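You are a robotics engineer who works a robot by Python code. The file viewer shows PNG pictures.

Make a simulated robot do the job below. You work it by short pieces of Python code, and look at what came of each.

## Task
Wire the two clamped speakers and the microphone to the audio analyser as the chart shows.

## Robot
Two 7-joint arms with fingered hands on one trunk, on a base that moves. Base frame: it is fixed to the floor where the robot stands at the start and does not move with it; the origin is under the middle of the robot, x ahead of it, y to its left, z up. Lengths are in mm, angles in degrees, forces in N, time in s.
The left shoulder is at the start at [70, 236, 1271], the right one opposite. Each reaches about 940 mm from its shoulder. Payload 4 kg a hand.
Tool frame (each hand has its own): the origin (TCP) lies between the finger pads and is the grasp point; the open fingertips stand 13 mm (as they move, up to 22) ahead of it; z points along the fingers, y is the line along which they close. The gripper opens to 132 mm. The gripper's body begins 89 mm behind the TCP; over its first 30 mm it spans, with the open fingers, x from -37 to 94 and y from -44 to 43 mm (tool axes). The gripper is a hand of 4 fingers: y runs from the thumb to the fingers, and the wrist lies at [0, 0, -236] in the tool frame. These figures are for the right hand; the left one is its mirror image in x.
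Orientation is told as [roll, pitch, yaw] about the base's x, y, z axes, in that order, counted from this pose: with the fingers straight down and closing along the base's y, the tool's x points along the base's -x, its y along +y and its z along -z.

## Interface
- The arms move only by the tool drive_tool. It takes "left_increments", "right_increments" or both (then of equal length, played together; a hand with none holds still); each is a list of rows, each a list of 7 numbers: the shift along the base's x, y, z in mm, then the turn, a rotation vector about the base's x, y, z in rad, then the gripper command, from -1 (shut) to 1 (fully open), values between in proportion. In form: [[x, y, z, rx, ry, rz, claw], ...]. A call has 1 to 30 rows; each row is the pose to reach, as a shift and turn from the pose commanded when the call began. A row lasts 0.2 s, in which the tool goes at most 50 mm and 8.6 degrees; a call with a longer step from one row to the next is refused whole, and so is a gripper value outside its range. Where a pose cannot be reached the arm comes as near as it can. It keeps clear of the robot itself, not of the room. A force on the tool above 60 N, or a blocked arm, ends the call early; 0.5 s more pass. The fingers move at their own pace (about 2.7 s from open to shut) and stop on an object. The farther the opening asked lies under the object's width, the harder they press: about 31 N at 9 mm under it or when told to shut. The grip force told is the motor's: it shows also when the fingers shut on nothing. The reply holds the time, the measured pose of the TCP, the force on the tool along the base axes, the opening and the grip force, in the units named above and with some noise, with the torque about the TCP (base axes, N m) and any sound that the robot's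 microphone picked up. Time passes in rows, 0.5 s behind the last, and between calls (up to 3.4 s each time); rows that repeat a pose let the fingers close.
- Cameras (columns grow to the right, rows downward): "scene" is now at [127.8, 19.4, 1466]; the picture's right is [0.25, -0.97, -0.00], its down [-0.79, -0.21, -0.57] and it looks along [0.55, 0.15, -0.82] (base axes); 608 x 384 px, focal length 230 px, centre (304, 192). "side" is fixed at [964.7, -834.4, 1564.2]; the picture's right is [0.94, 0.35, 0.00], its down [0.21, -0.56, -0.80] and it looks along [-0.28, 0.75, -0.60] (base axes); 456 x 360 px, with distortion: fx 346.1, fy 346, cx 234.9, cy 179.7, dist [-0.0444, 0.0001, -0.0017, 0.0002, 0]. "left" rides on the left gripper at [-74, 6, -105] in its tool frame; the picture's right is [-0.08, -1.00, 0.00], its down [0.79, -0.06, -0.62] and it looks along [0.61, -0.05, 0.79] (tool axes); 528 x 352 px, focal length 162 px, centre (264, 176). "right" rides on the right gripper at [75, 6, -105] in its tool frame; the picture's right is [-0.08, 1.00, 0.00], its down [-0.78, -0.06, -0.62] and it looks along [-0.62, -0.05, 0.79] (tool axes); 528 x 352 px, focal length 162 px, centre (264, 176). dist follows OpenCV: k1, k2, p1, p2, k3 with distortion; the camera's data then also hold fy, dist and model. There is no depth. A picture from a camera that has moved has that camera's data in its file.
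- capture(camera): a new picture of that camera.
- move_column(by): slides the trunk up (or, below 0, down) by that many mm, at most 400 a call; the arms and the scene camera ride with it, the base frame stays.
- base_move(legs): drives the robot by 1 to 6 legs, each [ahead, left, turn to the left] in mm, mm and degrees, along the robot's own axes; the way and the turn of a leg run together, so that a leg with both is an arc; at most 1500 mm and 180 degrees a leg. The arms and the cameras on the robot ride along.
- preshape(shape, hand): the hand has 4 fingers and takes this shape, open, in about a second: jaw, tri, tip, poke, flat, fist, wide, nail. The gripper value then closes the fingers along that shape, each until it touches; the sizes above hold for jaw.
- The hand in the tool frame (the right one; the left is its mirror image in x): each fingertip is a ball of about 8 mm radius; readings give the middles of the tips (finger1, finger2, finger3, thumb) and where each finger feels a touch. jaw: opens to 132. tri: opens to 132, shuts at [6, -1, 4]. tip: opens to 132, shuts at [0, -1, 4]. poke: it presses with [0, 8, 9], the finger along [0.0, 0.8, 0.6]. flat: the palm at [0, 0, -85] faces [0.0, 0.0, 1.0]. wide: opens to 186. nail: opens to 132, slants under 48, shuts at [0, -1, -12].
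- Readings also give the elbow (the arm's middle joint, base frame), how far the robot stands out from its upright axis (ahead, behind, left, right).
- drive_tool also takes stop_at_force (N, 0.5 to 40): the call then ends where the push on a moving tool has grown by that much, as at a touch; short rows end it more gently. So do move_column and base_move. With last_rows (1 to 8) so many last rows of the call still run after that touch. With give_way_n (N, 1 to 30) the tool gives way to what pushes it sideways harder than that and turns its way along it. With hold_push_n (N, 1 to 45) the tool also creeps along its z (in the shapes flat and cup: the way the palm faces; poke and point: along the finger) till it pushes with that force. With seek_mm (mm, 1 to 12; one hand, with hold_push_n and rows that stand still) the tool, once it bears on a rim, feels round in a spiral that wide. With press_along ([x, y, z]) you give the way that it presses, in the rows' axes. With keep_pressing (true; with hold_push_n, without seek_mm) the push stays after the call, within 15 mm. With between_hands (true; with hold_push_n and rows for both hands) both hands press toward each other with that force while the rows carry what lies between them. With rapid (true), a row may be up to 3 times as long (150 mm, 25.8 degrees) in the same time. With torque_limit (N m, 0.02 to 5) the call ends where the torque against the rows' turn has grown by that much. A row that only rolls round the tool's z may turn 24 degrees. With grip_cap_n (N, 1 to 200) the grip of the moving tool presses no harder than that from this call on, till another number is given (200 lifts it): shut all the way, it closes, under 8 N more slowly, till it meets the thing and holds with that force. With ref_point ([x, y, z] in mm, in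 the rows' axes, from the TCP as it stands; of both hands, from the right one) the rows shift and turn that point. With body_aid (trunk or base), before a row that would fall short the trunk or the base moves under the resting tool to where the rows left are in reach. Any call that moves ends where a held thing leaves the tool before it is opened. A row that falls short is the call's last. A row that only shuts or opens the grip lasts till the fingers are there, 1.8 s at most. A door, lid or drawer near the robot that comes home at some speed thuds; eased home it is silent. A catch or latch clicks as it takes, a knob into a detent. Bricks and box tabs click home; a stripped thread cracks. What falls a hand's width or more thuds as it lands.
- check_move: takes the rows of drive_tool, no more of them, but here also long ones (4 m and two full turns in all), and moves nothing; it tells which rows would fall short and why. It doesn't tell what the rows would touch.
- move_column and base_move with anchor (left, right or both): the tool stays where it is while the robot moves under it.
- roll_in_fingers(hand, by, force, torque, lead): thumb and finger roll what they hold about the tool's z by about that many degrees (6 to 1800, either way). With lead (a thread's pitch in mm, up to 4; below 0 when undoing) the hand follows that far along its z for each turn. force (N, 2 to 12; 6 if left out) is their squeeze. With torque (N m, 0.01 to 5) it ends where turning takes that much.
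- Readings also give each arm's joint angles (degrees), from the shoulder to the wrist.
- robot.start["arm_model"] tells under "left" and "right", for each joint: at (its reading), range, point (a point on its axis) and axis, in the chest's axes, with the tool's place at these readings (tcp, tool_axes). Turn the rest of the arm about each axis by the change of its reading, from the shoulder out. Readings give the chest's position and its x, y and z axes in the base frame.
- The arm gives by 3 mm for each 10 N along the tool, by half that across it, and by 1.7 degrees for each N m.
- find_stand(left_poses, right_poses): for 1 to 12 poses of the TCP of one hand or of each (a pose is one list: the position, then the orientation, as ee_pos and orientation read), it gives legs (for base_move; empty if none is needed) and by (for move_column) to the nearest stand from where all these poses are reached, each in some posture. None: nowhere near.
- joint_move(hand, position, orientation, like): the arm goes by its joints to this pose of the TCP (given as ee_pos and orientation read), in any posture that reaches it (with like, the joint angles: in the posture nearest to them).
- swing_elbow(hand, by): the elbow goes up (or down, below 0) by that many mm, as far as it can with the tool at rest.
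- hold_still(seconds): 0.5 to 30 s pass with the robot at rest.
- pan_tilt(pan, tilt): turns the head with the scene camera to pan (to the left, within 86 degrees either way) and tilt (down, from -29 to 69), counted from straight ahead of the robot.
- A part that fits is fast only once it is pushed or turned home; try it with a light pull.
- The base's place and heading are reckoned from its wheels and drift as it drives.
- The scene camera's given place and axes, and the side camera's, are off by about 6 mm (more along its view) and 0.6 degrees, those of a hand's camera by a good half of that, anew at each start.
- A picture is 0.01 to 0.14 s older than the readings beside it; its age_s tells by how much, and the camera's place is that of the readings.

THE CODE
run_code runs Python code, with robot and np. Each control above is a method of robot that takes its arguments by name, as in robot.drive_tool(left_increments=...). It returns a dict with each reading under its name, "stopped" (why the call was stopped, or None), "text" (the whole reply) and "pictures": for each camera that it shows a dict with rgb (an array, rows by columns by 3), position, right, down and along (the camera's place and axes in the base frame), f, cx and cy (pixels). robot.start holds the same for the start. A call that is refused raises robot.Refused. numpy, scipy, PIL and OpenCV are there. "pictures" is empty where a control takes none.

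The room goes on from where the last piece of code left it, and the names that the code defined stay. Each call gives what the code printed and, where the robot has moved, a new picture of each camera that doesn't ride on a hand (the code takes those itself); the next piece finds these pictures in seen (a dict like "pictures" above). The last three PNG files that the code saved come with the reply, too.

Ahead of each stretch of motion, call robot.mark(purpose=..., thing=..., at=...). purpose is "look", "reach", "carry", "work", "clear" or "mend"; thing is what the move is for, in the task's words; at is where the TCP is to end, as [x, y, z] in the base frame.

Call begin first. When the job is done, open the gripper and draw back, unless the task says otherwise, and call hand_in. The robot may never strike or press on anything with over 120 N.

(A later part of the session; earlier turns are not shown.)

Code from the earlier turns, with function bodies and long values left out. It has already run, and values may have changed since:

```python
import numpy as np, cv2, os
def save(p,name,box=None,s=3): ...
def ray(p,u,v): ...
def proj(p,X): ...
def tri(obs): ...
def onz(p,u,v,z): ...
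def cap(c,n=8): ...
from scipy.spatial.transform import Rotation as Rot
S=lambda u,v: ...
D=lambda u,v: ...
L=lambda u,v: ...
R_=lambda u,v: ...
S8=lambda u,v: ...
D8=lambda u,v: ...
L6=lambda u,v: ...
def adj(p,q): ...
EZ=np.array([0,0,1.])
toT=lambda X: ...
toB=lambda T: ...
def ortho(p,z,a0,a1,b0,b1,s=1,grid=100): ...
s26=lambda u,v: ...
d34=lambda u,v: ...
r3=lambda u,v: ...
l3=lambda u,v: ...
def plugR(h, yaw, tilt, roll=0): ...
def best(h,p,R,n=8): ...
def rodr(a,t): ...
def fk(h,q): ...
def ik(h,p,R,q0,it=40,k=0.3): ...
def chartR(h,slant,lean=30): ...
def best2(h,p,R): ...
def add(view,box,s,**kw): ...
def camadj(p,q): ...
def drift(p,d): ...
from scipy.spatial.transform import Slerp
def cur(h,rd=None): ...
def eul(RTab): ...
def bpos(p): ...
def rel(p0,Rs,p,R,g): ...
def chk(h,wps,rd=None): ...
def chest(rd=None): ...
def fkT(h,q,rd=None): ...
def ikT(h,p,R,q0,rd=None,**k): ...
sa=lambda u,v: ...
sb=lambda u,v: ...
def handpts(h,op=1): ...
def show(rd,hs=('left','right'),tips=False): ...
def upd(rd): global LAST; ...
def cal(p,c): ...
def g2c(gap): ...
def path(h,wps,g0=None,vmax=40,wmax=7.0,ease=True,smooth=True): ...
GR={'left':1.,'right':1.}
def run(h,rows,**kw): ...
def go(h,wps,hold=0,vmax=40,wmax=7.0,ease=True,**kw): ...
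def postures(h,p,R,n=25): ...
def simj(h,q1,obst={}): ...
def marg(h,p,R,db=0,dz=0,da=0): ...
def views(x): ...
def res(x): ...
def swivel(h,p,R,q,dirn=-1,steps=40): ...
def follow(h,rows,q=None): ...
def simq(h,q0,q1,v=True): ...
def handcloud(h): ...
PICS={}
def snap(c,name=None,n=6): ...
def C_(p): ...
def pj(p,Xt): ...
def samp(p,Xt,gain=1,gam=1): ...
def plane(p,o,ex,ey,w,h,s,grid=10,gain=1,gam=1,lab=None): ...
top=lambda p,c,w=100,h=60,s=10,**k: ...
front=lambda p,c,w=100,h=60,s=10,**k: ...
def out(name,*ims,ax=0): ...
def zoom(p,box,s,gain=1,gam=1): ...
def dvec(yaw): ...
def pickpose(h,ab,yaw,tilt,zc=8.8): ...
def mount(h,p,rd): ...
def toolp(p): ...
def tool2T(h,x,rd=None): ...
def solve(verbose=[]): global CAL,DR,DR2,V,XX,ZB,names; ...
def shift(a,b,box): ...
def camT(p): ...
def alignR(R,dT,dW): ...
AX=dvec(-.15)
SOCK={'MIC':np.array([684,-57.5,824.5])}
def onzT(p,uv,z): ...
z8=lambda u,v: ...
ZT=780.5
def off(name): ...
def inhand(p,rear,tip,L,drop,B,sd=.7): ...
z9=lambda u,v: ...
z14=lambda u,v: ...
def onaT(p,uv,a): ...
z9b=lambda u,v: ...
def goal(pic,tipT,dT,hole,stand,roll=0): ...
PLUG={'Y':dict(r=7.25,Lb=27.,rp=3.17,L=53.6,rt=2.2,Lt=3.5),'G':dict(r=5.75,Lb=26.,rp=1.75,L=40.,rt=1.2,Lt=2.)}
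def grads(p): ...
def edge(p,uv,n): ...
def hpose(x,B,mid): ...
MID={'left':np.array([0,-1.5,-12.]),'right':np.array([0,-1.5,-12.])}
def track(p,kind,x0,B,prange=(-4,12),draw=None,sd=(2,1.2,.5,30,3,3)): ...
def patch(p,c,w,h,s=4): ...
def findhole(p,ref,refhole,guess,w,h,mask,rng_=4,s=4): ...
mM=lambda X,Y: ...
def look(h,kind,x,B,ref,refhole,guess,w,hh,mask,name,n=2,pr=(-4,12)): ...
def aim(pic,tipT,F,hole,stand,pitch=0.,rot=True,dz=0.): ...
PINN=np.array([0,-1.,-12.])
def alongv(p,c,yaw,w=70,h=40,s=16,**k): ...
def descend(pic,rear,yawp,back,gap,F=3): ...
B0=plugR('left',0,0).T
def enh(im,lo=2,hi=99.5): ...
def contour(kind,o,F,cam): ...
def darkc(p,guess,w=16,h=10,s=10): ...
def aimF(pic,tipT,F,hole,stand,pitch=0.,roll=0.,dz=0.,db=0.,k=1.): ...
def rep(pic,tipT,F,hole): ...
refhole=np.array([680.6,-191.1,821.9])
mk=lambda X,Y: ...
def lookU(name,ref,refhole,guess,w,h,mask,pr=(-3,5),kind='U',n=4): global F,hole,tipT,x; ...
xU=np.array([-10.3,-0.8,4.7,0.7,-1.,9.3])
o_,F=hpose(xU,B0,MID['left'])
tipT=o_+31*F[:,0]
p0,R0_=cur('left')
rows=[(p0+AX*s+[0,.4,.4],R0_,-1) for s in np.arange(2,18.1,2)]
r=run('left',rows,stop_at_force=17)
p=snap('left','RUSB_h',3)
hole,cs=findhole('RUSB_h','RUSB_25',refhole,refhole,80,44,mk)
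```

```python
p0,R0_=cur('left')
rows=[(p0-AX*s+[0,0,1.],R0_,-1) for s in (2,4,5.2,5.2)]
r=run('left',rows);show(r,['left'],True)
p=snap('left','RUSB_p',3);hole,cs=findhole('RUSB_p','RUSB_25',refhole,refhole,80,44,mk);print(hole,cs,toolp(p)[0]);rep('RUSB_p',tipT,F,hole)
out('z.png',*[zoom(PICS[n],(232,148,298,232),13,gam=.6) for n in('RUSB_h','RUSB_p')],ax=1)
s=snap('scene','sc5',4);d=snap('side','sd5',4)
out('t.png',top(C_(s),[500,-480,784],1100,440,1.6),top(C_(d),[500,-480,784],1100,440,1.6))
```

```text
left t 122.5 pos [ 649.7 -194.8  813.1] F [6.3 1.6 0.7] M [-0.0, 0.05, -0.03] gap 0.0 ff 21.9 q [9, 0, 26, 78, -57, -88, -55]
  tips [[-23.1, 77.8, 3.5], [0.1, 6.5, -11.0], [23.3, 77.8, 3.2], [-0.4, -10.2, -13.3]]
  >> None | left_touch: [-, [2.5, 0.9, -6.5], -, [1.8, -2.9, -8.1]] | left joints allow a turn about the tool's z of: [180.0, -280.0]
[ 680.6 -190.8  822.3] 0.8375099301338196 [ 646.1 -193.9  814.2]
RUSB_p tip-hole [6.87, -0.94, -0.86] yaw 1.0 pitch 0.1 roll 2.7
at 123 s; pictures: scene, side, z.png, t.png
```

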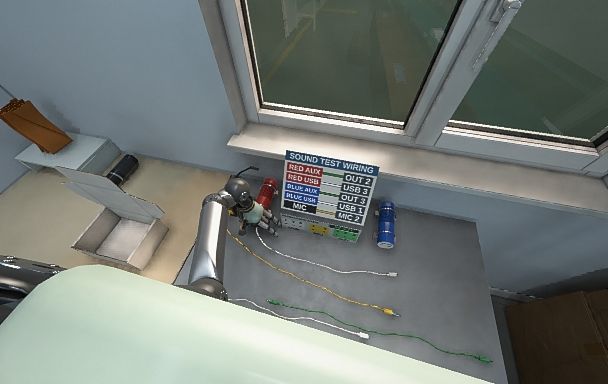

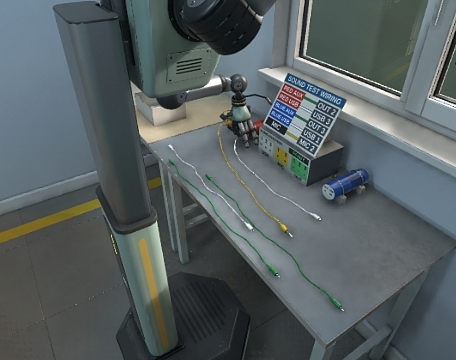

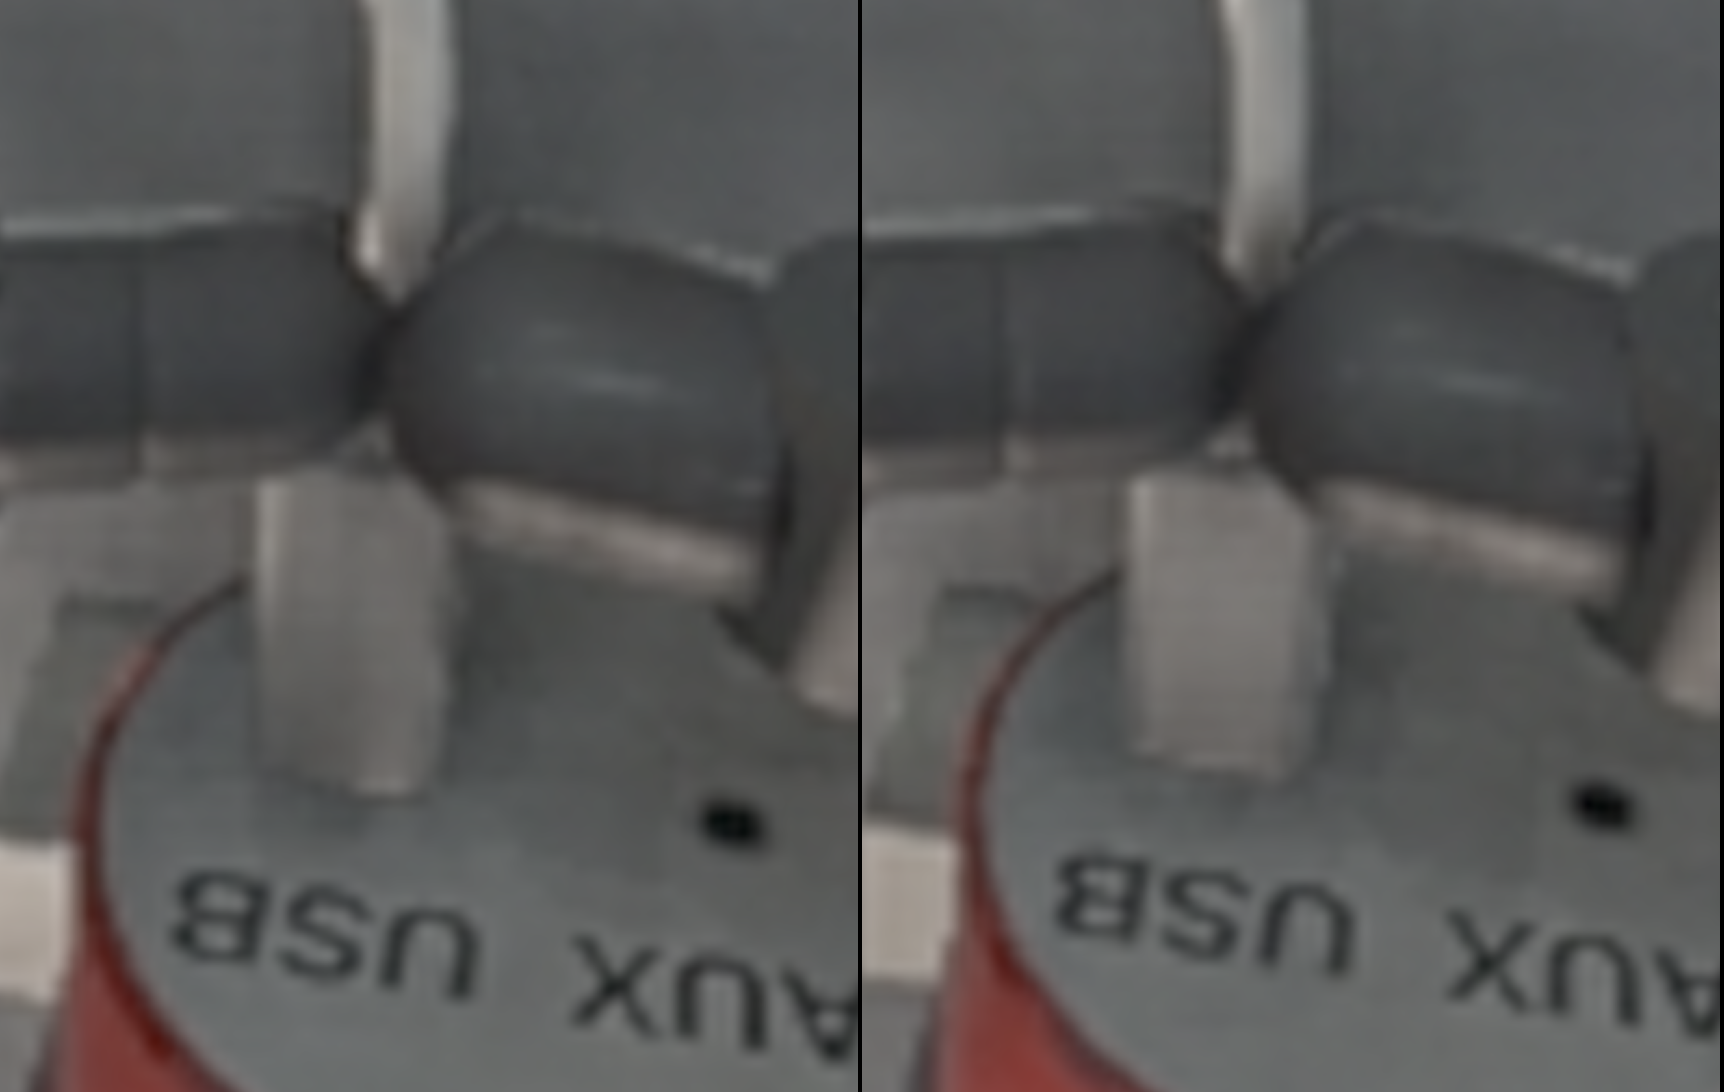

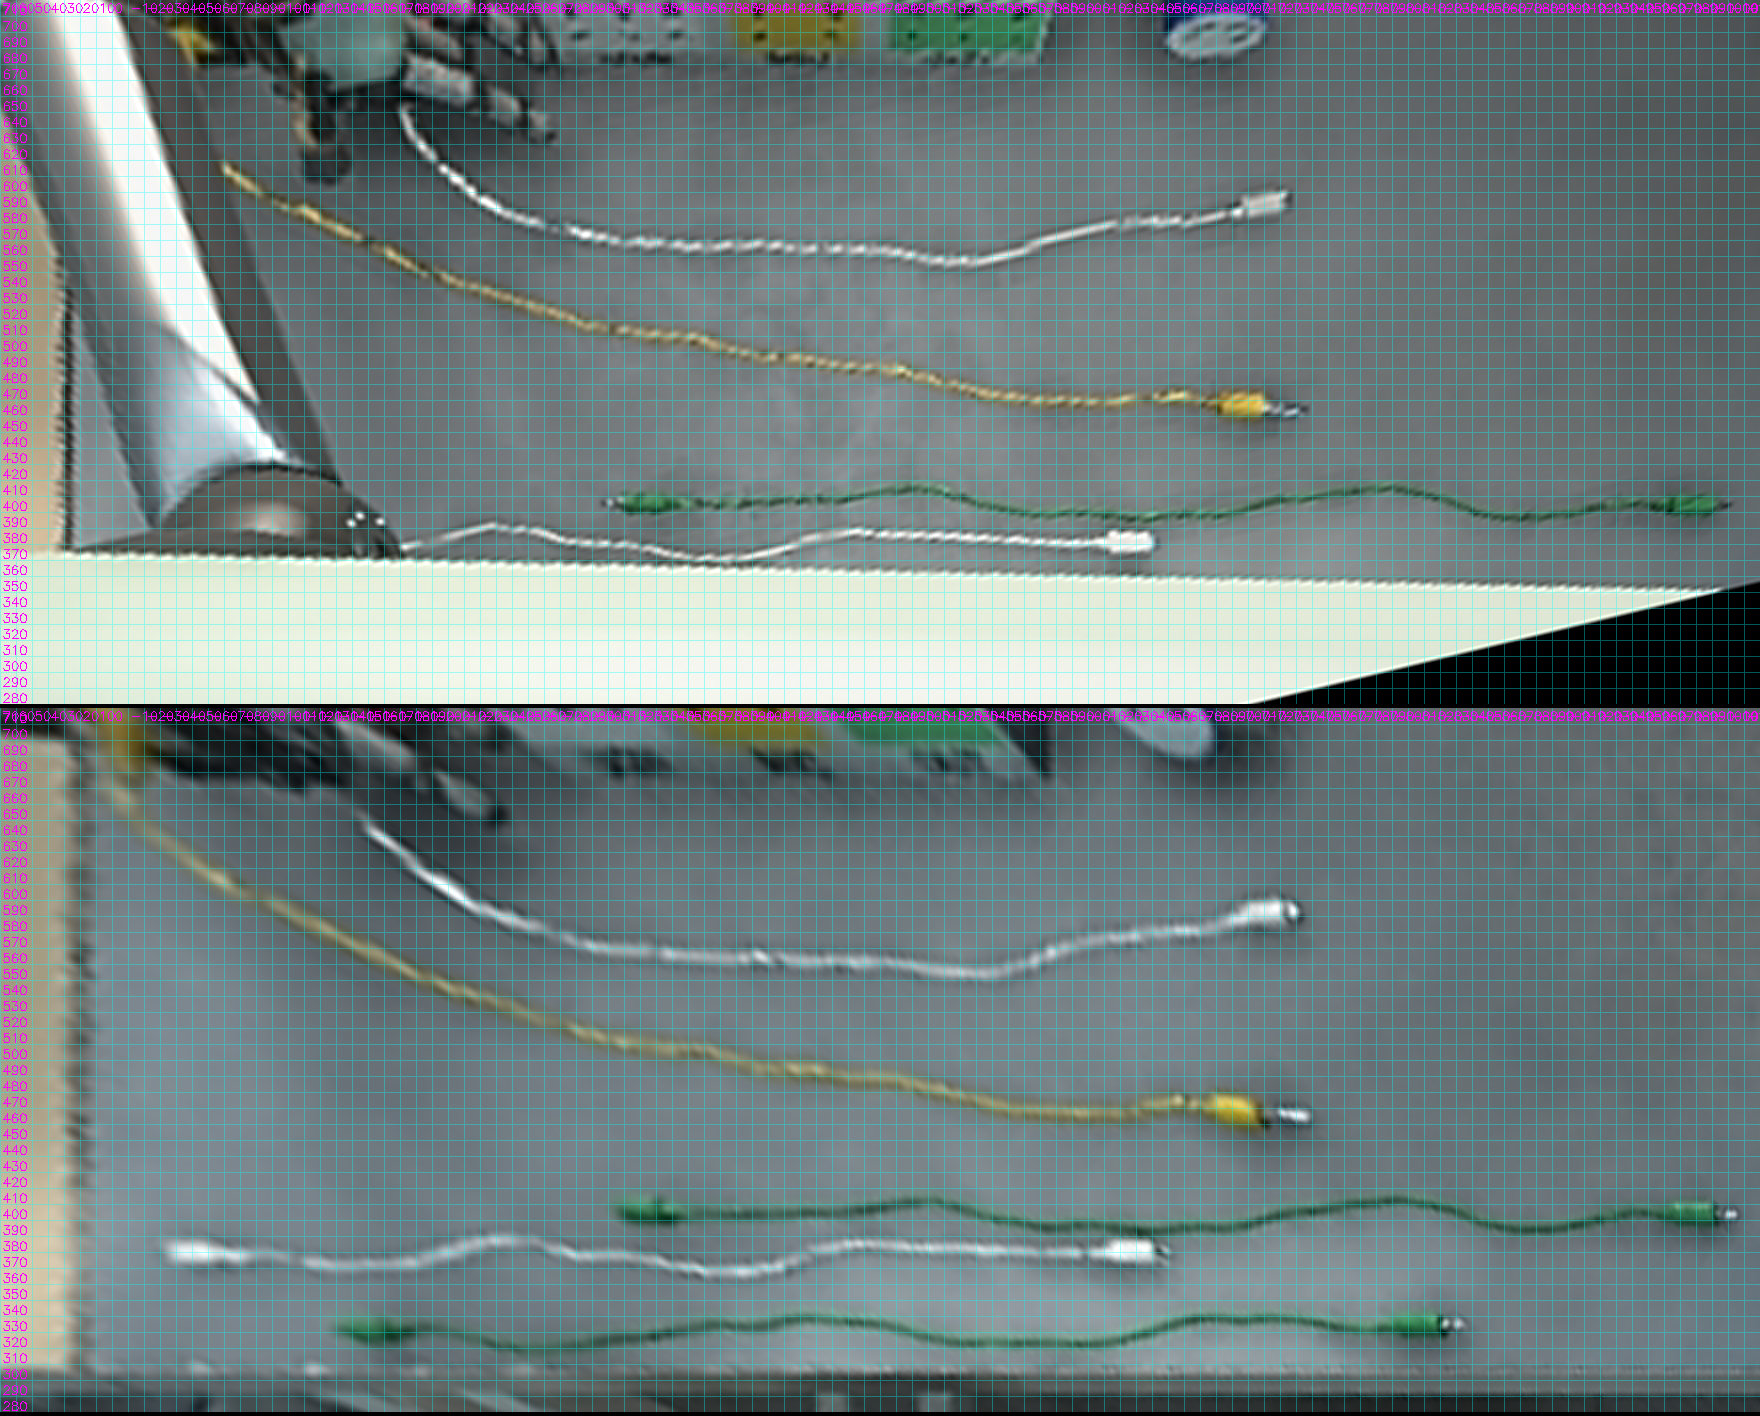

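```python
s=PICS['sc5'];d=PICS['sd5']
def hover(rear,yawp,back,hz,roll=0,h='left'):
    Rk=plugR(h,yawp,0,roll);Pk=np.array(rear,float)-back*dvec(yawp);Pk[2]=ZT+hz
    return Pk-Rk@PINN,Rk
p0,R0_=cur('left')
Ph,Rh=hover([406,-347,0],90,7.5,42,roll=-4)
g=g2c(18)
wps=[(p0+[-4,0,32],R0_,g),(p0+[-60,-15,55],R0_,g),(Ph+[20,5,25],Rh,g),(Ph,Rh,g)]
rows=path('left',wps,vmax=36);print(len(rows),follow('left',rows))
print(chk('left',[(w[0],w[1]) for w in wps]))
out('t.png',top(C_(s),[406,-340,786],100,60,9),top(C_(d),[406,-340,786],100,60,9))
```

```text
18 (array([-24.4,  25.6, -33.9, 114.9, -12.6, -77.2,  54.9]), np.float64(1.9248347885824703e-10), np.float64(29.141859555201137))
every row is in reach
left fingertips at the last pose, as now bent (base frame): [[590.0, 155.0, 811.0], [529.0, 112.0, 821.0], [554.0, 183.0, 812.0], [518.0, 98.0, 822.0]]
at 123 s; pictures: scene, side, t.png
```

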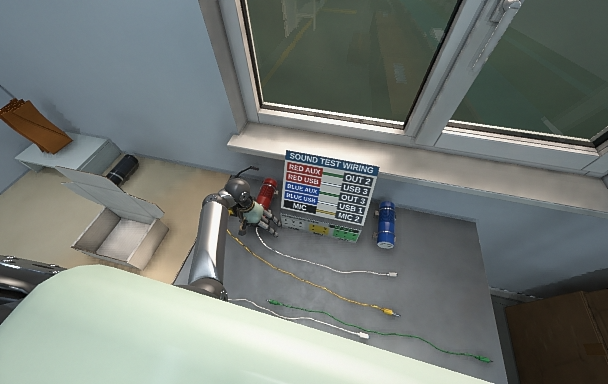

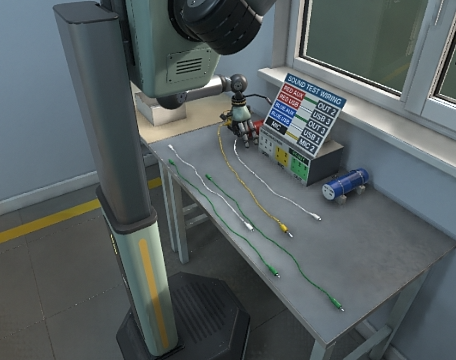

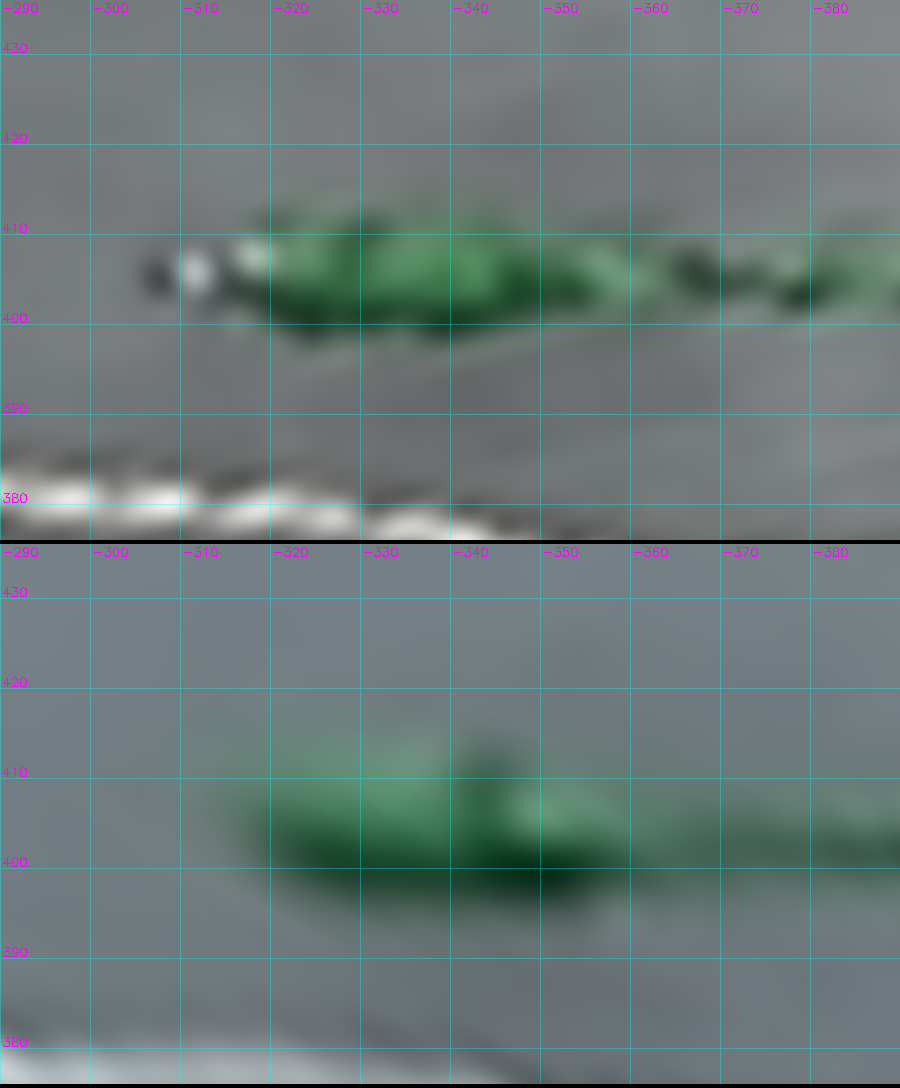

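```python
p0,R0_=cur('left');g=g2c(18)
robot.mark(purpose='clear',thing='white USB plug in the red speaker',at=bpos(p0+[0,0,32]))
r=run('left',[(p0+AX*2.5,R0_,-1),(p0+AX*2.5,R0_,g),(p0+AX*2.5,R0_,g),(p0+AX*2.5,R0_,g),(p0+AX*2.5,R0_,g)]);show(r,['left'],True)
if r['left_finger_gap']>12:
    p0,R0_=cur('left')
    Ph,Rh=hover([405.5,-345,0],90,7.5,40,roll=-4)
    robot.mark(purpose='reach',thing='green cable, left plug',at=bpos(Ph))
    r=go('left',[(p0+[-4,0,32],R0_,g),(p0+[-60,-15,55],R0_,g),(Ph+[20,5,25],Rh,g),(Ph,Rh,g)],vmax=36,hold=1);show(r,['left'],True)
    p=snap('left','G2a_h',4)
    out('z.png',alongv(C_(p),[405.5,-345,786],90,80,40,14));save(p,'l.png',s=2)
```

```text
left t 124.2 pos [ 647.5 -194.5  813.9] F [-0.5 -0.2 -0.8] M [-0.01, -0.01, -0.03] gap 19.5 ff 0.0 q [9, 0, 26, 78, -57, -87, -55]
  tips [[-22.9, 103.1, -12.0], [-0.6, 16.7, -10.4], [23.2, 102.1, -12.2], [-0.3, -19.2, -12.9]]
  >> None | left_mean force: [-0.02, -0.25, -0.02] | right_mean force: [-0.09, 0.03, 0.24] | left joints allow a turn about the tool's z of: [180.0, -280.0]
left t 129.2 pos [ 406.5 -351.9  805.6] F [0.2 0.3 0.6] M [-0.02, -0.01, -0.02] gap 19.4 ff 0.2 q [-31, 11, -32, 113, 40, -74, -6]
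  tips [[-22.9, 103.1, -12.0], [-0.6, 16.7, -10.4], [23.2, 102.1, -12.2], [-0.3, -19.2, -12.9]]
  >> None | left joints allow a turn about the tool's z of: [350.0, -50.0]
at 129 s; pictures: scene, side, z.png, l.png
```

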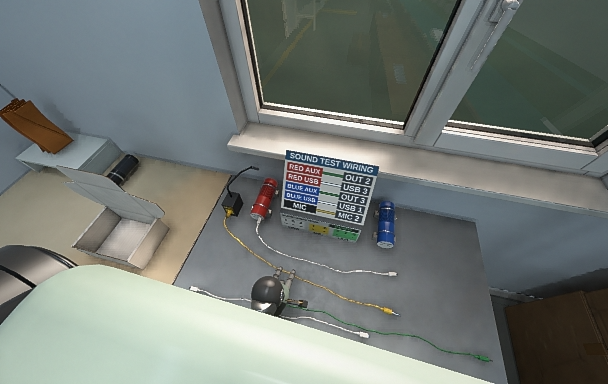

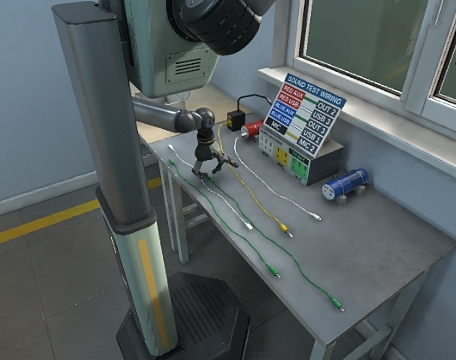

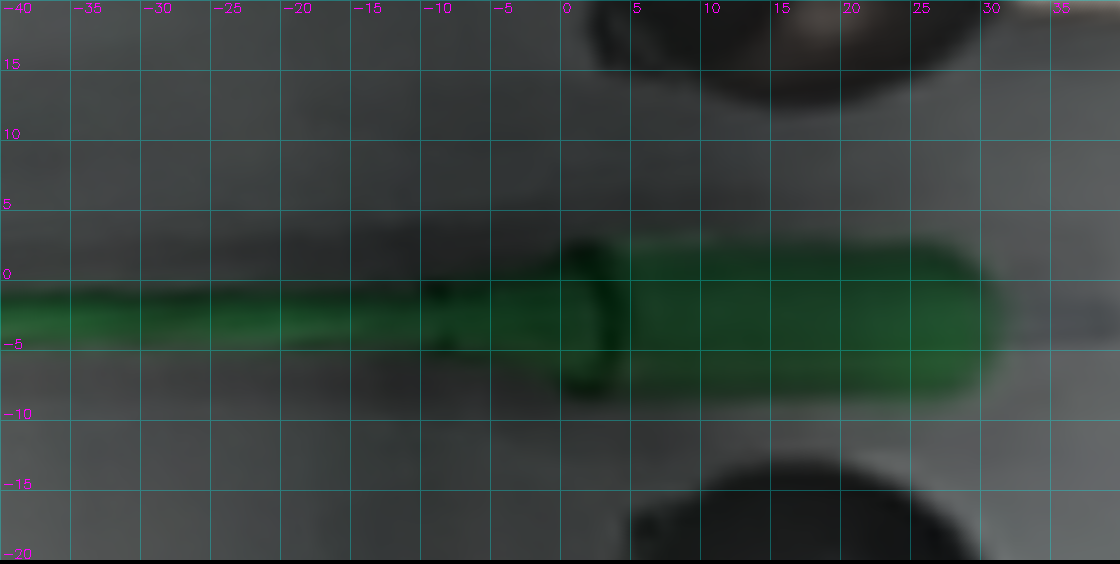

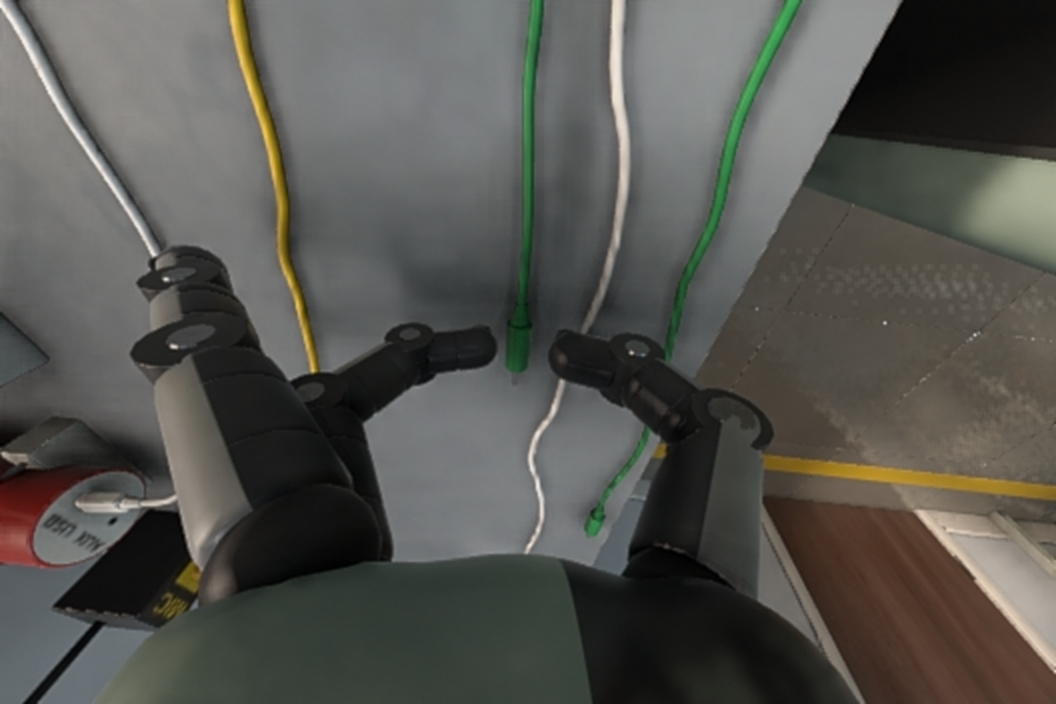

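```python
def descend(pic,rear,yawp,back,gap,F=3,roll=0):
    h=PICS[pic]['kind'];pt,Rt=toolp(pic);p,R=cur(h)
    Rk=plugR(h,yawp,0,roll);Pk=np.array(rear,float)-back*dvec(yawp);Pk[2]=ZT+10;Pk=Pk-Rk@PINN
    Pk=Pk+(p-pt);Rk=Rk@Rt.T@R
    r=go(h,[(Pk+[0,0,10],Rk,g2c(gap)),(Pk+[0,0,4.5],Rk,g2c(gap))],vmax=12,wmax=4)
    p,R=cur(h)
    r=go(h,[(p+[0,0,-10],R,g2c(gap))],vmax=2,ease=False,stop_at_force=F);show(r,[h],True)
    return r
r=descend('G2a_h',[408.3,-343.5,0],89.7,7.0,18,roll=-4)
p=snap('left','G2a_0',3);pt,Rt=toolp(p);print(pt+Rt@PINN)
out('z.png',alongv(C_(p),[408.3,-343.5,786],89.7,80,40,14),zoom(p,(200,140,330,225),9,gam=.6))
```

```text
left t 132.1 pos [ 410.7 -350.1  778.4] F [-0.8 -0.1  1.7] M [-0.02, 0.05, -0.03] gap 18.4 ff 0.1 q [-32, 6, -27, 108, 34, -69, -6]
  tips [[-22.9, 103.1, -12.0], [-0.6, 16.7, -10.4], [23.2, 102.1, -12.2], [0.3, -18.9, -12.3]]
  >> stopped in row 6 (left hand): the force on the tool changed by as much as was asked; the commanded pose now lies on the row's line, as far along as the tool got | left_touch: [-, -, -, [-0.6, -19.3, -2.6]] | left joints allow a turn about the tool's z of: [340.0, -30.0] | stopped in row 6 (left hand): the force on the tool changed by as much as was asked; the commanded pose now lies on the row's line, as far along as the tool got
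[ 409.  -350.1  792.3]
at 132 s; pictures: scene, side, z.png
```

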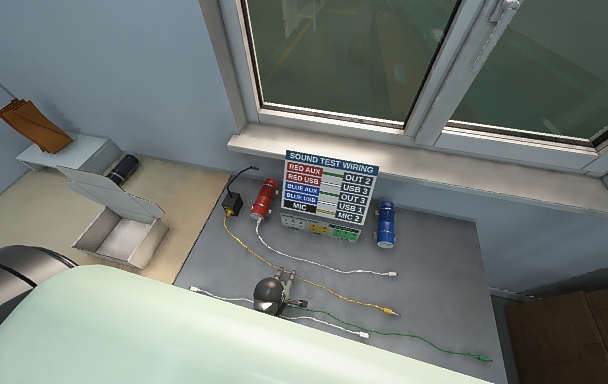

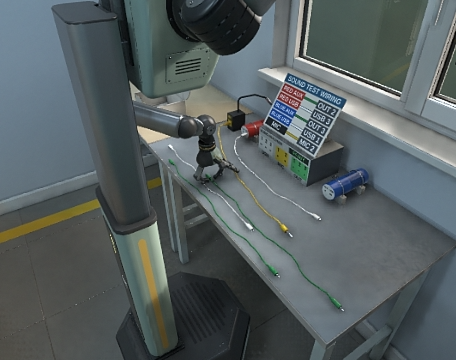

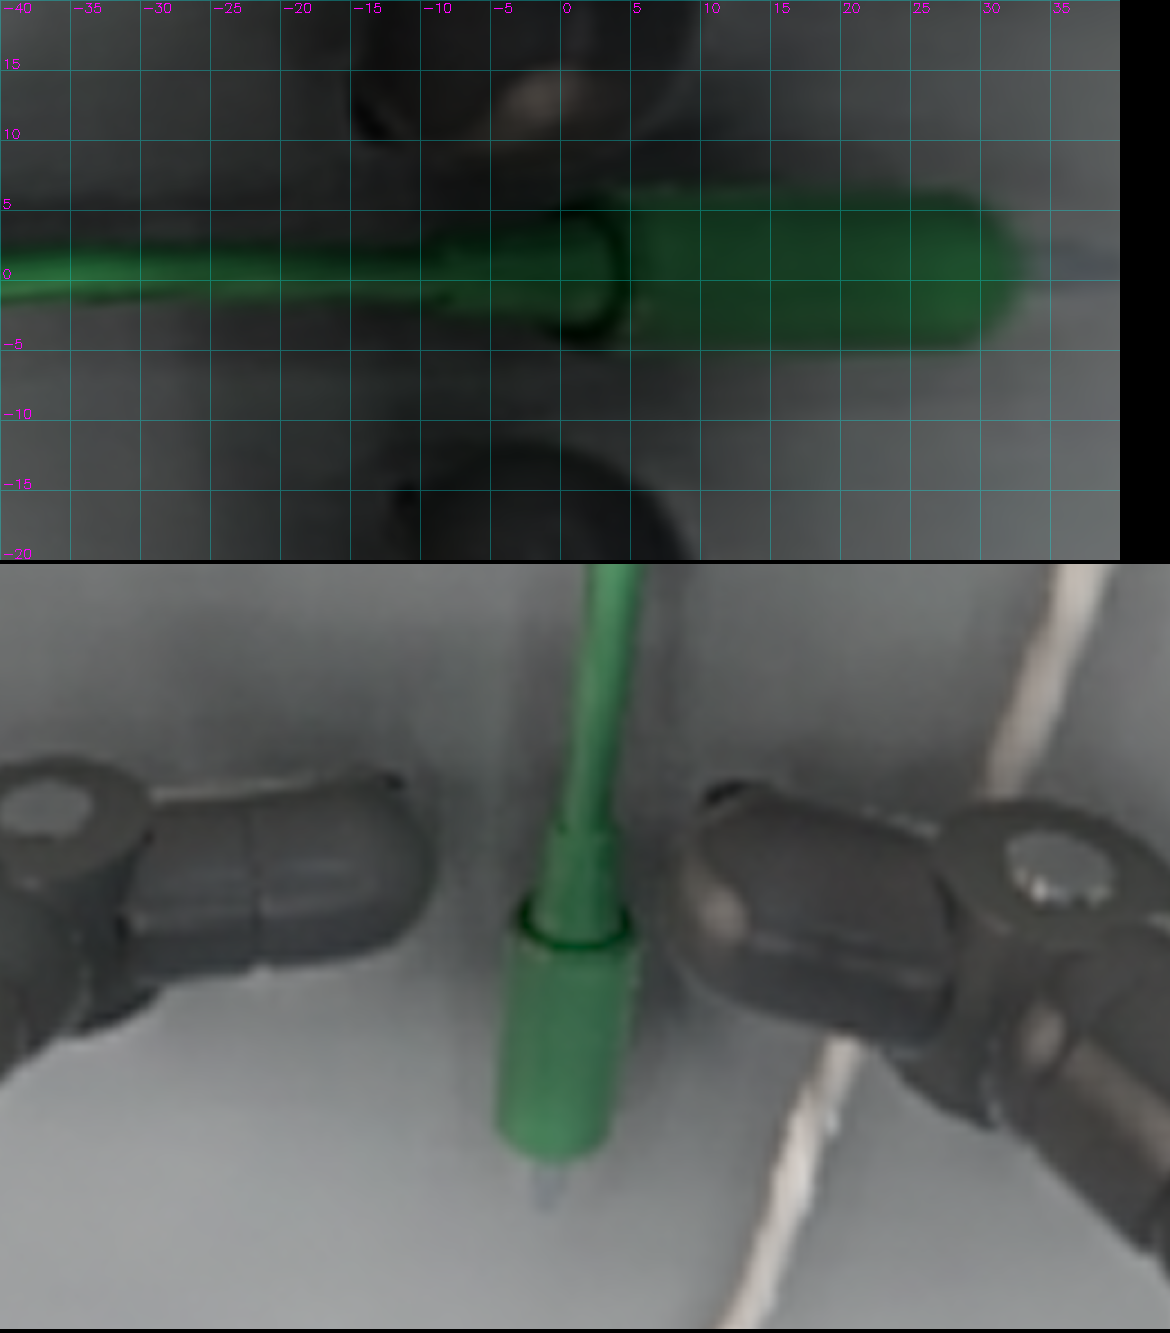

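```python
def closeit(h='left'):
    r=upd(robot.drive_tool(**{h+'_increments':[[0,0,0,0,0,0,-1]]*4},hold_push_n=3.5,press_along=[0,0,-1],grip_cap_n=7));GR[h]=-1;show(r,[h],True)
    r=upd(robot.drive_tool(**{h+'_increments':[[0,0,0,0,0,0,-1]]*2},grip_cap_n=15));show(r,[h],True)
    return r
r=closeit()
p=snap('left','G2a_c',3)
out('z.png',zoom(p,(200,140,330,225),9,gam=.6))
```

```text
left t 134.6 pos [ 412.1 -350.3  778.5] F [ 0.2 -1.3  4.5] M [-0.01, -0.17, -0.03] gap 0.4 ff 4.7 q [-32, 6, -26, 108, 33, -69, -6]
  tips [[-23.6, 93.1, -5.1], [0.7, 5.9, -10.6], [23.9, 87.2, -2.3], [-0.3, -12.7, -13.0]]
  >> None | left_mean force: [0.88, -0.42, 3.23] | left_touch: [-, [0.4, 0.5, -8.6], [23.2, 86.8, 4.7], [1.1, -5.0, -8.9]] | right_mean force: [0.21, -0.08, -0.14] | left joints allow a turn about the tool's z of: [340.0, -30.0]
left t 135.3 pos [ 411.6 -350.3  778.7] F [-0.2  0.1  3. ] M [-0.02, -0.17, 0.08] gap 0.4 ff 5.2 q [-32, 6, -26, 108, 32, -69, -6]
  tips [[-23.0, 93.1, -3.6], [0.7, 5.9, -10.6], [23.3, 91.8, -4.2], [-0.3, -12.7, -13.0]]
  >> None | left_mean force: [0.71, -0.71, 4.39] | left_touch: [-, [1.4, 1.1, -8.2], -, [0.6, -5.1, -9.5]] | right_mean force: [0.23, -0.15, 0.33] | left joints allow a turn about the tool's z of: [340.0, -30.0]
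at 135 s; pictures: scene, side, z.png
```

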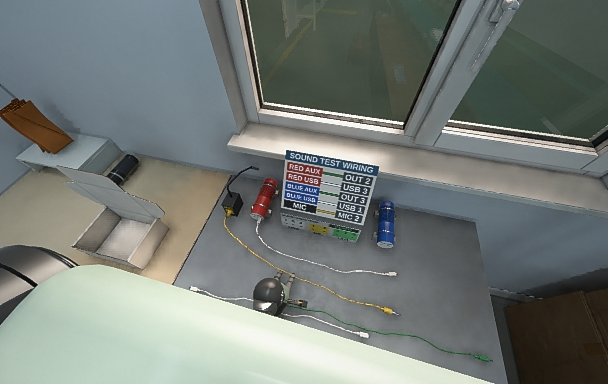

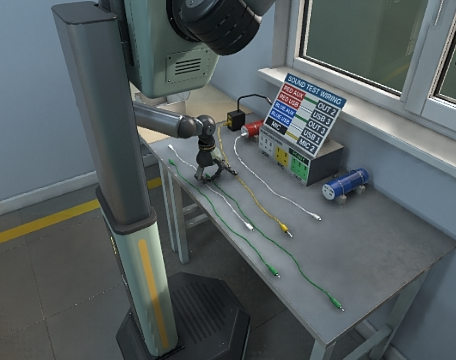

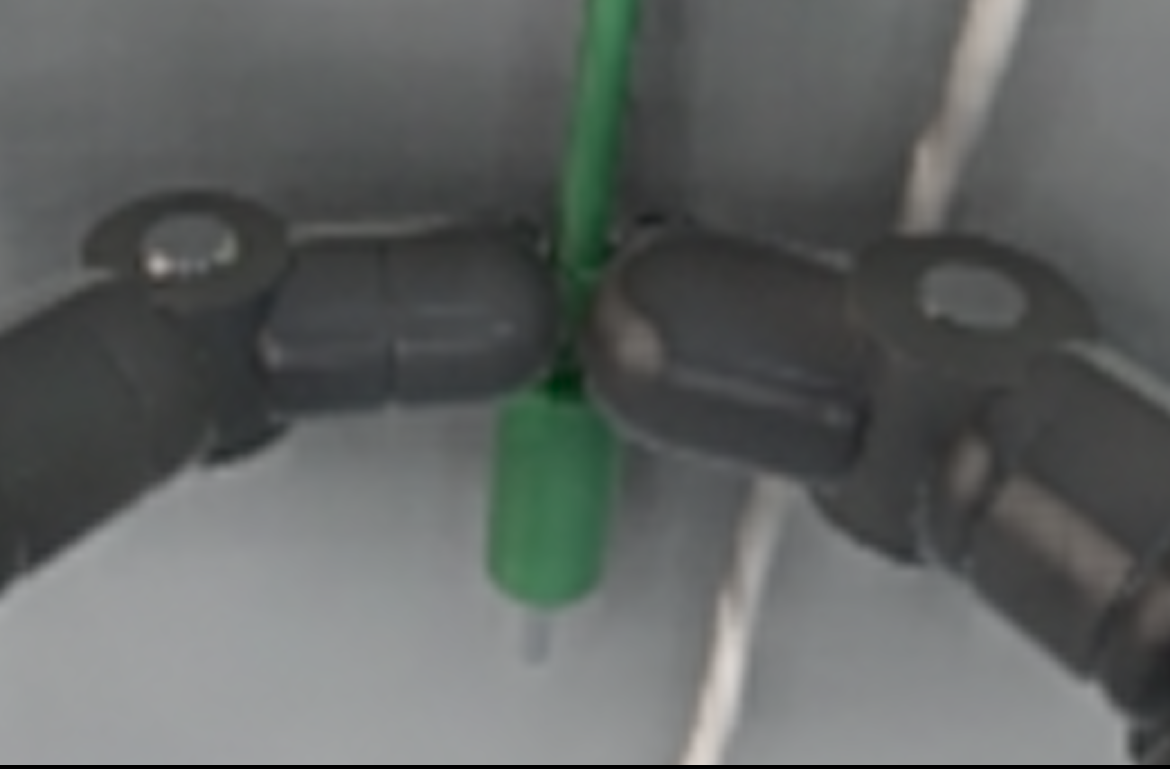

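```python
p0,R0_=cur('left')
robot.mark(purpose='carry',thing='green plug to the red speaker AUX socket',at=bpos(np.array([610,-165,815.])))
r=run('left',[(p0+[0,0,z],R0_,-1) for z in(2,6,12,20,28,36,42)],grip_cap_n=22);show(r,['left'],True)
p=snap('left','G2a_l',4)
x,tipT,F,sc=track(p,'G',[-7,0,4,0,0,0],B0,prange=(-12,8),draw=1,sd=(2,1.2,1,30,3,3));print(x,sc,tipT)
out('z.png',p['ov'],zoom(p,(232,148,298,232),13,gam=.6),ax=1)
```

```text
left t 137.2 pos [ 409.9 -350.8  818.5] F [ 0.7 -0.3 -0.4] M [-0.01, 0.0, 0.03] gap 0.1 ff 16.7 q [-30, 13, -35, 115, 43, -76, -5]
  tips [[-23.0, 89.2, -2.3], [0.7, 5.9, -10.6], [21.9, 89.1, -2.7], [0.0, -10.6, -12.6]]
  >> None | left_touch: [-, [1.4, 0.2, -5.8], -, [2.0, -4.5, -7.2]] | left joints allow a turn about the tool's z of: [350.0, -60.0]
[-6.8  0.1  4.7  0.   0.8  1.3] 7.24613452424595 [46.7 -2.3 -7.3]
at 137 s; pictures: scene, side, z.png
```

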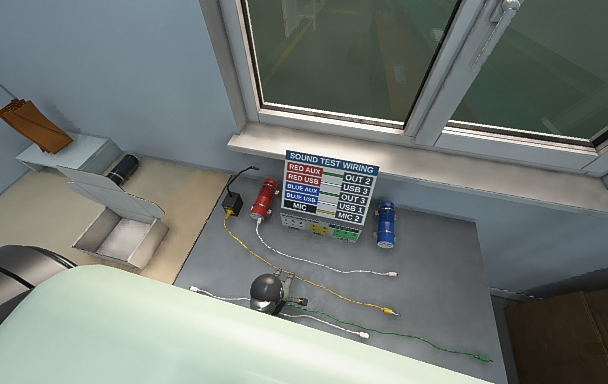

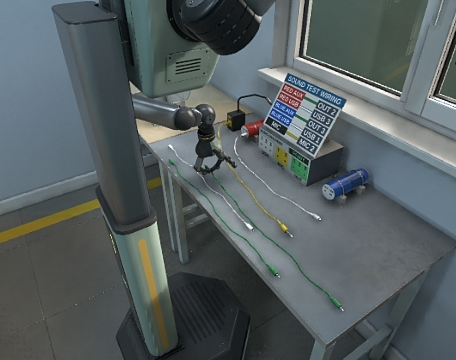

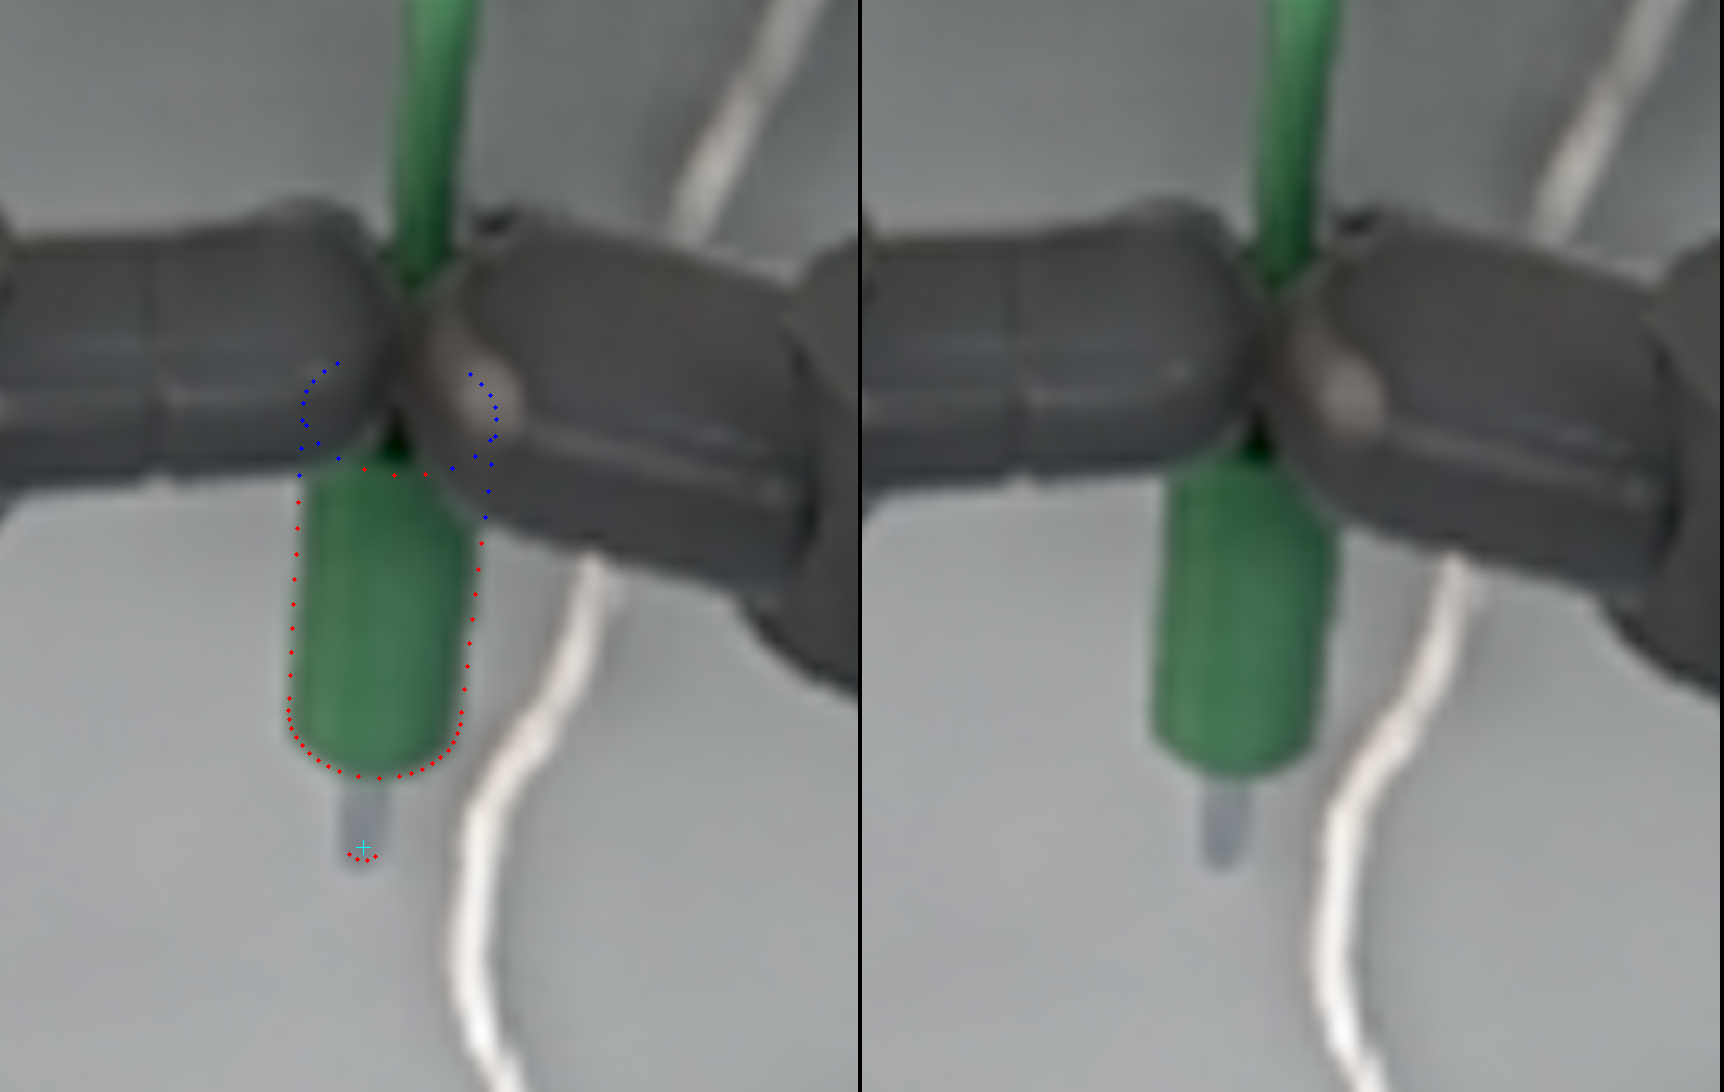

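```python
PLUG['G'].update(Lb=26.5,L=41.)
x,tipT,F,sc=track('G2a_l','G',x,B0,prange=(-4,4),draw=1,sd=(2,1.2,.7,30,3,3));print(x,sc,tipT)
def sockpose(tipT,F,hole,stand,roll=0,dz=0,h='left',flat=False):
    if flat:
        l=np.cross(EZ,AX);R=np.stack([AX,l,EZ],1)@F.T
    else: R=alignR(plugR(h,0,0,roll),F[:,0],AX)
    return hole-AX*stand+[0,0,dz]-R@tipT,R
p0,R0_=cur('left')
Ps,Rs_=sockpose(tipT,F,SOCK['RAUX'],22,roll=-28,dz=2)
Pe,_=sockpose(tipT,F,SOCK['RAUX'],-15,roll=-28)
Rm=Slerp([0,1],Rot.from_matrix([R0_,Rs_]))([.25,.8]).as_matrix()
wps=[(p0+[15,45,35],Rm[0],-1),(Ps+[-55,-20,35],Rm[1],-1),(Ps,Rs_,-1)]
rows=path('left',wps,vmax=30,wmax=6.5);print(len(rows),follow('left',rows),Ps)
print(chk('left',[(w[0],w[1]) for w in wps]+[(Pe,Rs_)]))
print({k:v['range'] for k,v in robot.start['arm_model']['left'].items() if isinstance(v,dict) and 'range' in v} if isinstance(robot.start['arm_model']['left'],dict) else '')
```

```text
[-7.   0.   5.  -0.7  1.1  1.2] 7.3385778661808185 [48.  -2.4 -6.4]
16 (array([  17. ,  -12.4,   57.1,   78.9,  -16.3, -100.6, -124.6]), np.float64(1.7676970566228133e-13), np.float64(10.55237430662848)) [ 610.6 -169.4  818. ]
every row is in reach
left fingertips at the last pose, as now bent (base frame): [[573.0, 348.0, 859.0], [527.0, 414.0, 829.0], [601.0, 384.0, 860.0], [514.0, 424.0, 822.0]]
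{}
at 137 s; pictures: scene, side
```

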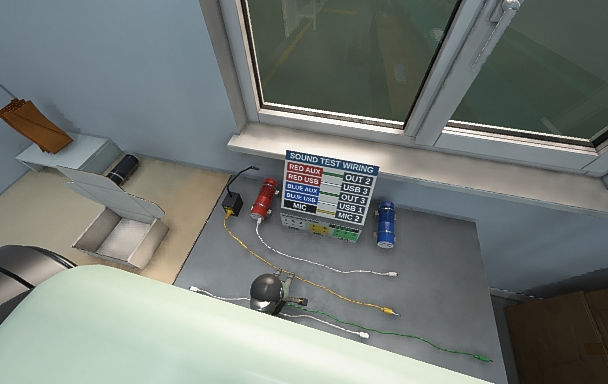

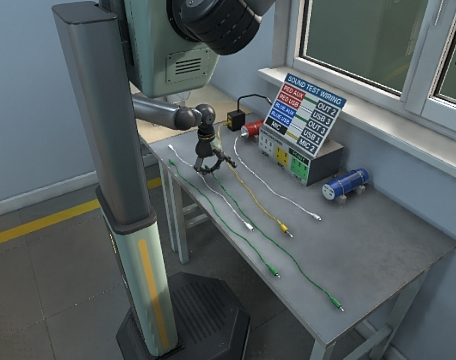

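```python
robot.mark(purpose='carry',thing='green plug to the red speaker AUX socket',at=bpos(Ps))
r=go('left',wps,vmax=30,wmax=6.5,hold=1);show(r,['left'],True);print(toT(np.array(r['left_elbow'])))
p=snap('left','RAUX_22',4)
x,tipT,F,sc=track(p,'G',x,B0,prange=(-8,6),draw=1,sd=(2,1.2,.7,30,3,3));print(x,sc,tipT)
hole,ang,sz=darkc(p,SOCK['RAUX'],10,10);print(hole,sz);rep('RAUX_22',tipT,F,hole)
out('z.png',p['ov'],zoom(p,(232,148,298,232),13,gam=.6),ax=1);save(p,'l.png',s=2)
```

```text
left t 143.2 pos [ 612.9 -168.3  819. ] F [-0.3  1.  -0.2] M [-0.01, -0.02, 0.04] gap 0.1 ff 21.6 q [17, 48, -34, 70, -67, -6, -8]
  tips [[-22.4, 78.2, 3.9], [-0.3, 6.2, -9.7], [22.2, 78.0, 2.7], [0.2, -9.7, -11.8]]
  >> None | left_touch: [-, [2.0, 1.2, -5.2], -, [2.5, -3.7, -7.3]] | left joints allow a turn about the tool's z of: [180.0, -190.0]
[ 351.9   -7.7 1214.3]
[-7.3 -0.4  5.2  0.1  1.4  1.3] 4.346230611427218 [48.3 -2.4 -6.9]
[ 680.6 -165.9  824. ] (3.5, 3.3)
RAUX_22 tip-hole [-21.8, 1.88, 3.64] yaw 0.6 pitch 0.6 roll -26.8
at 143 s; pictures: scene, side, z.png, l.png
```

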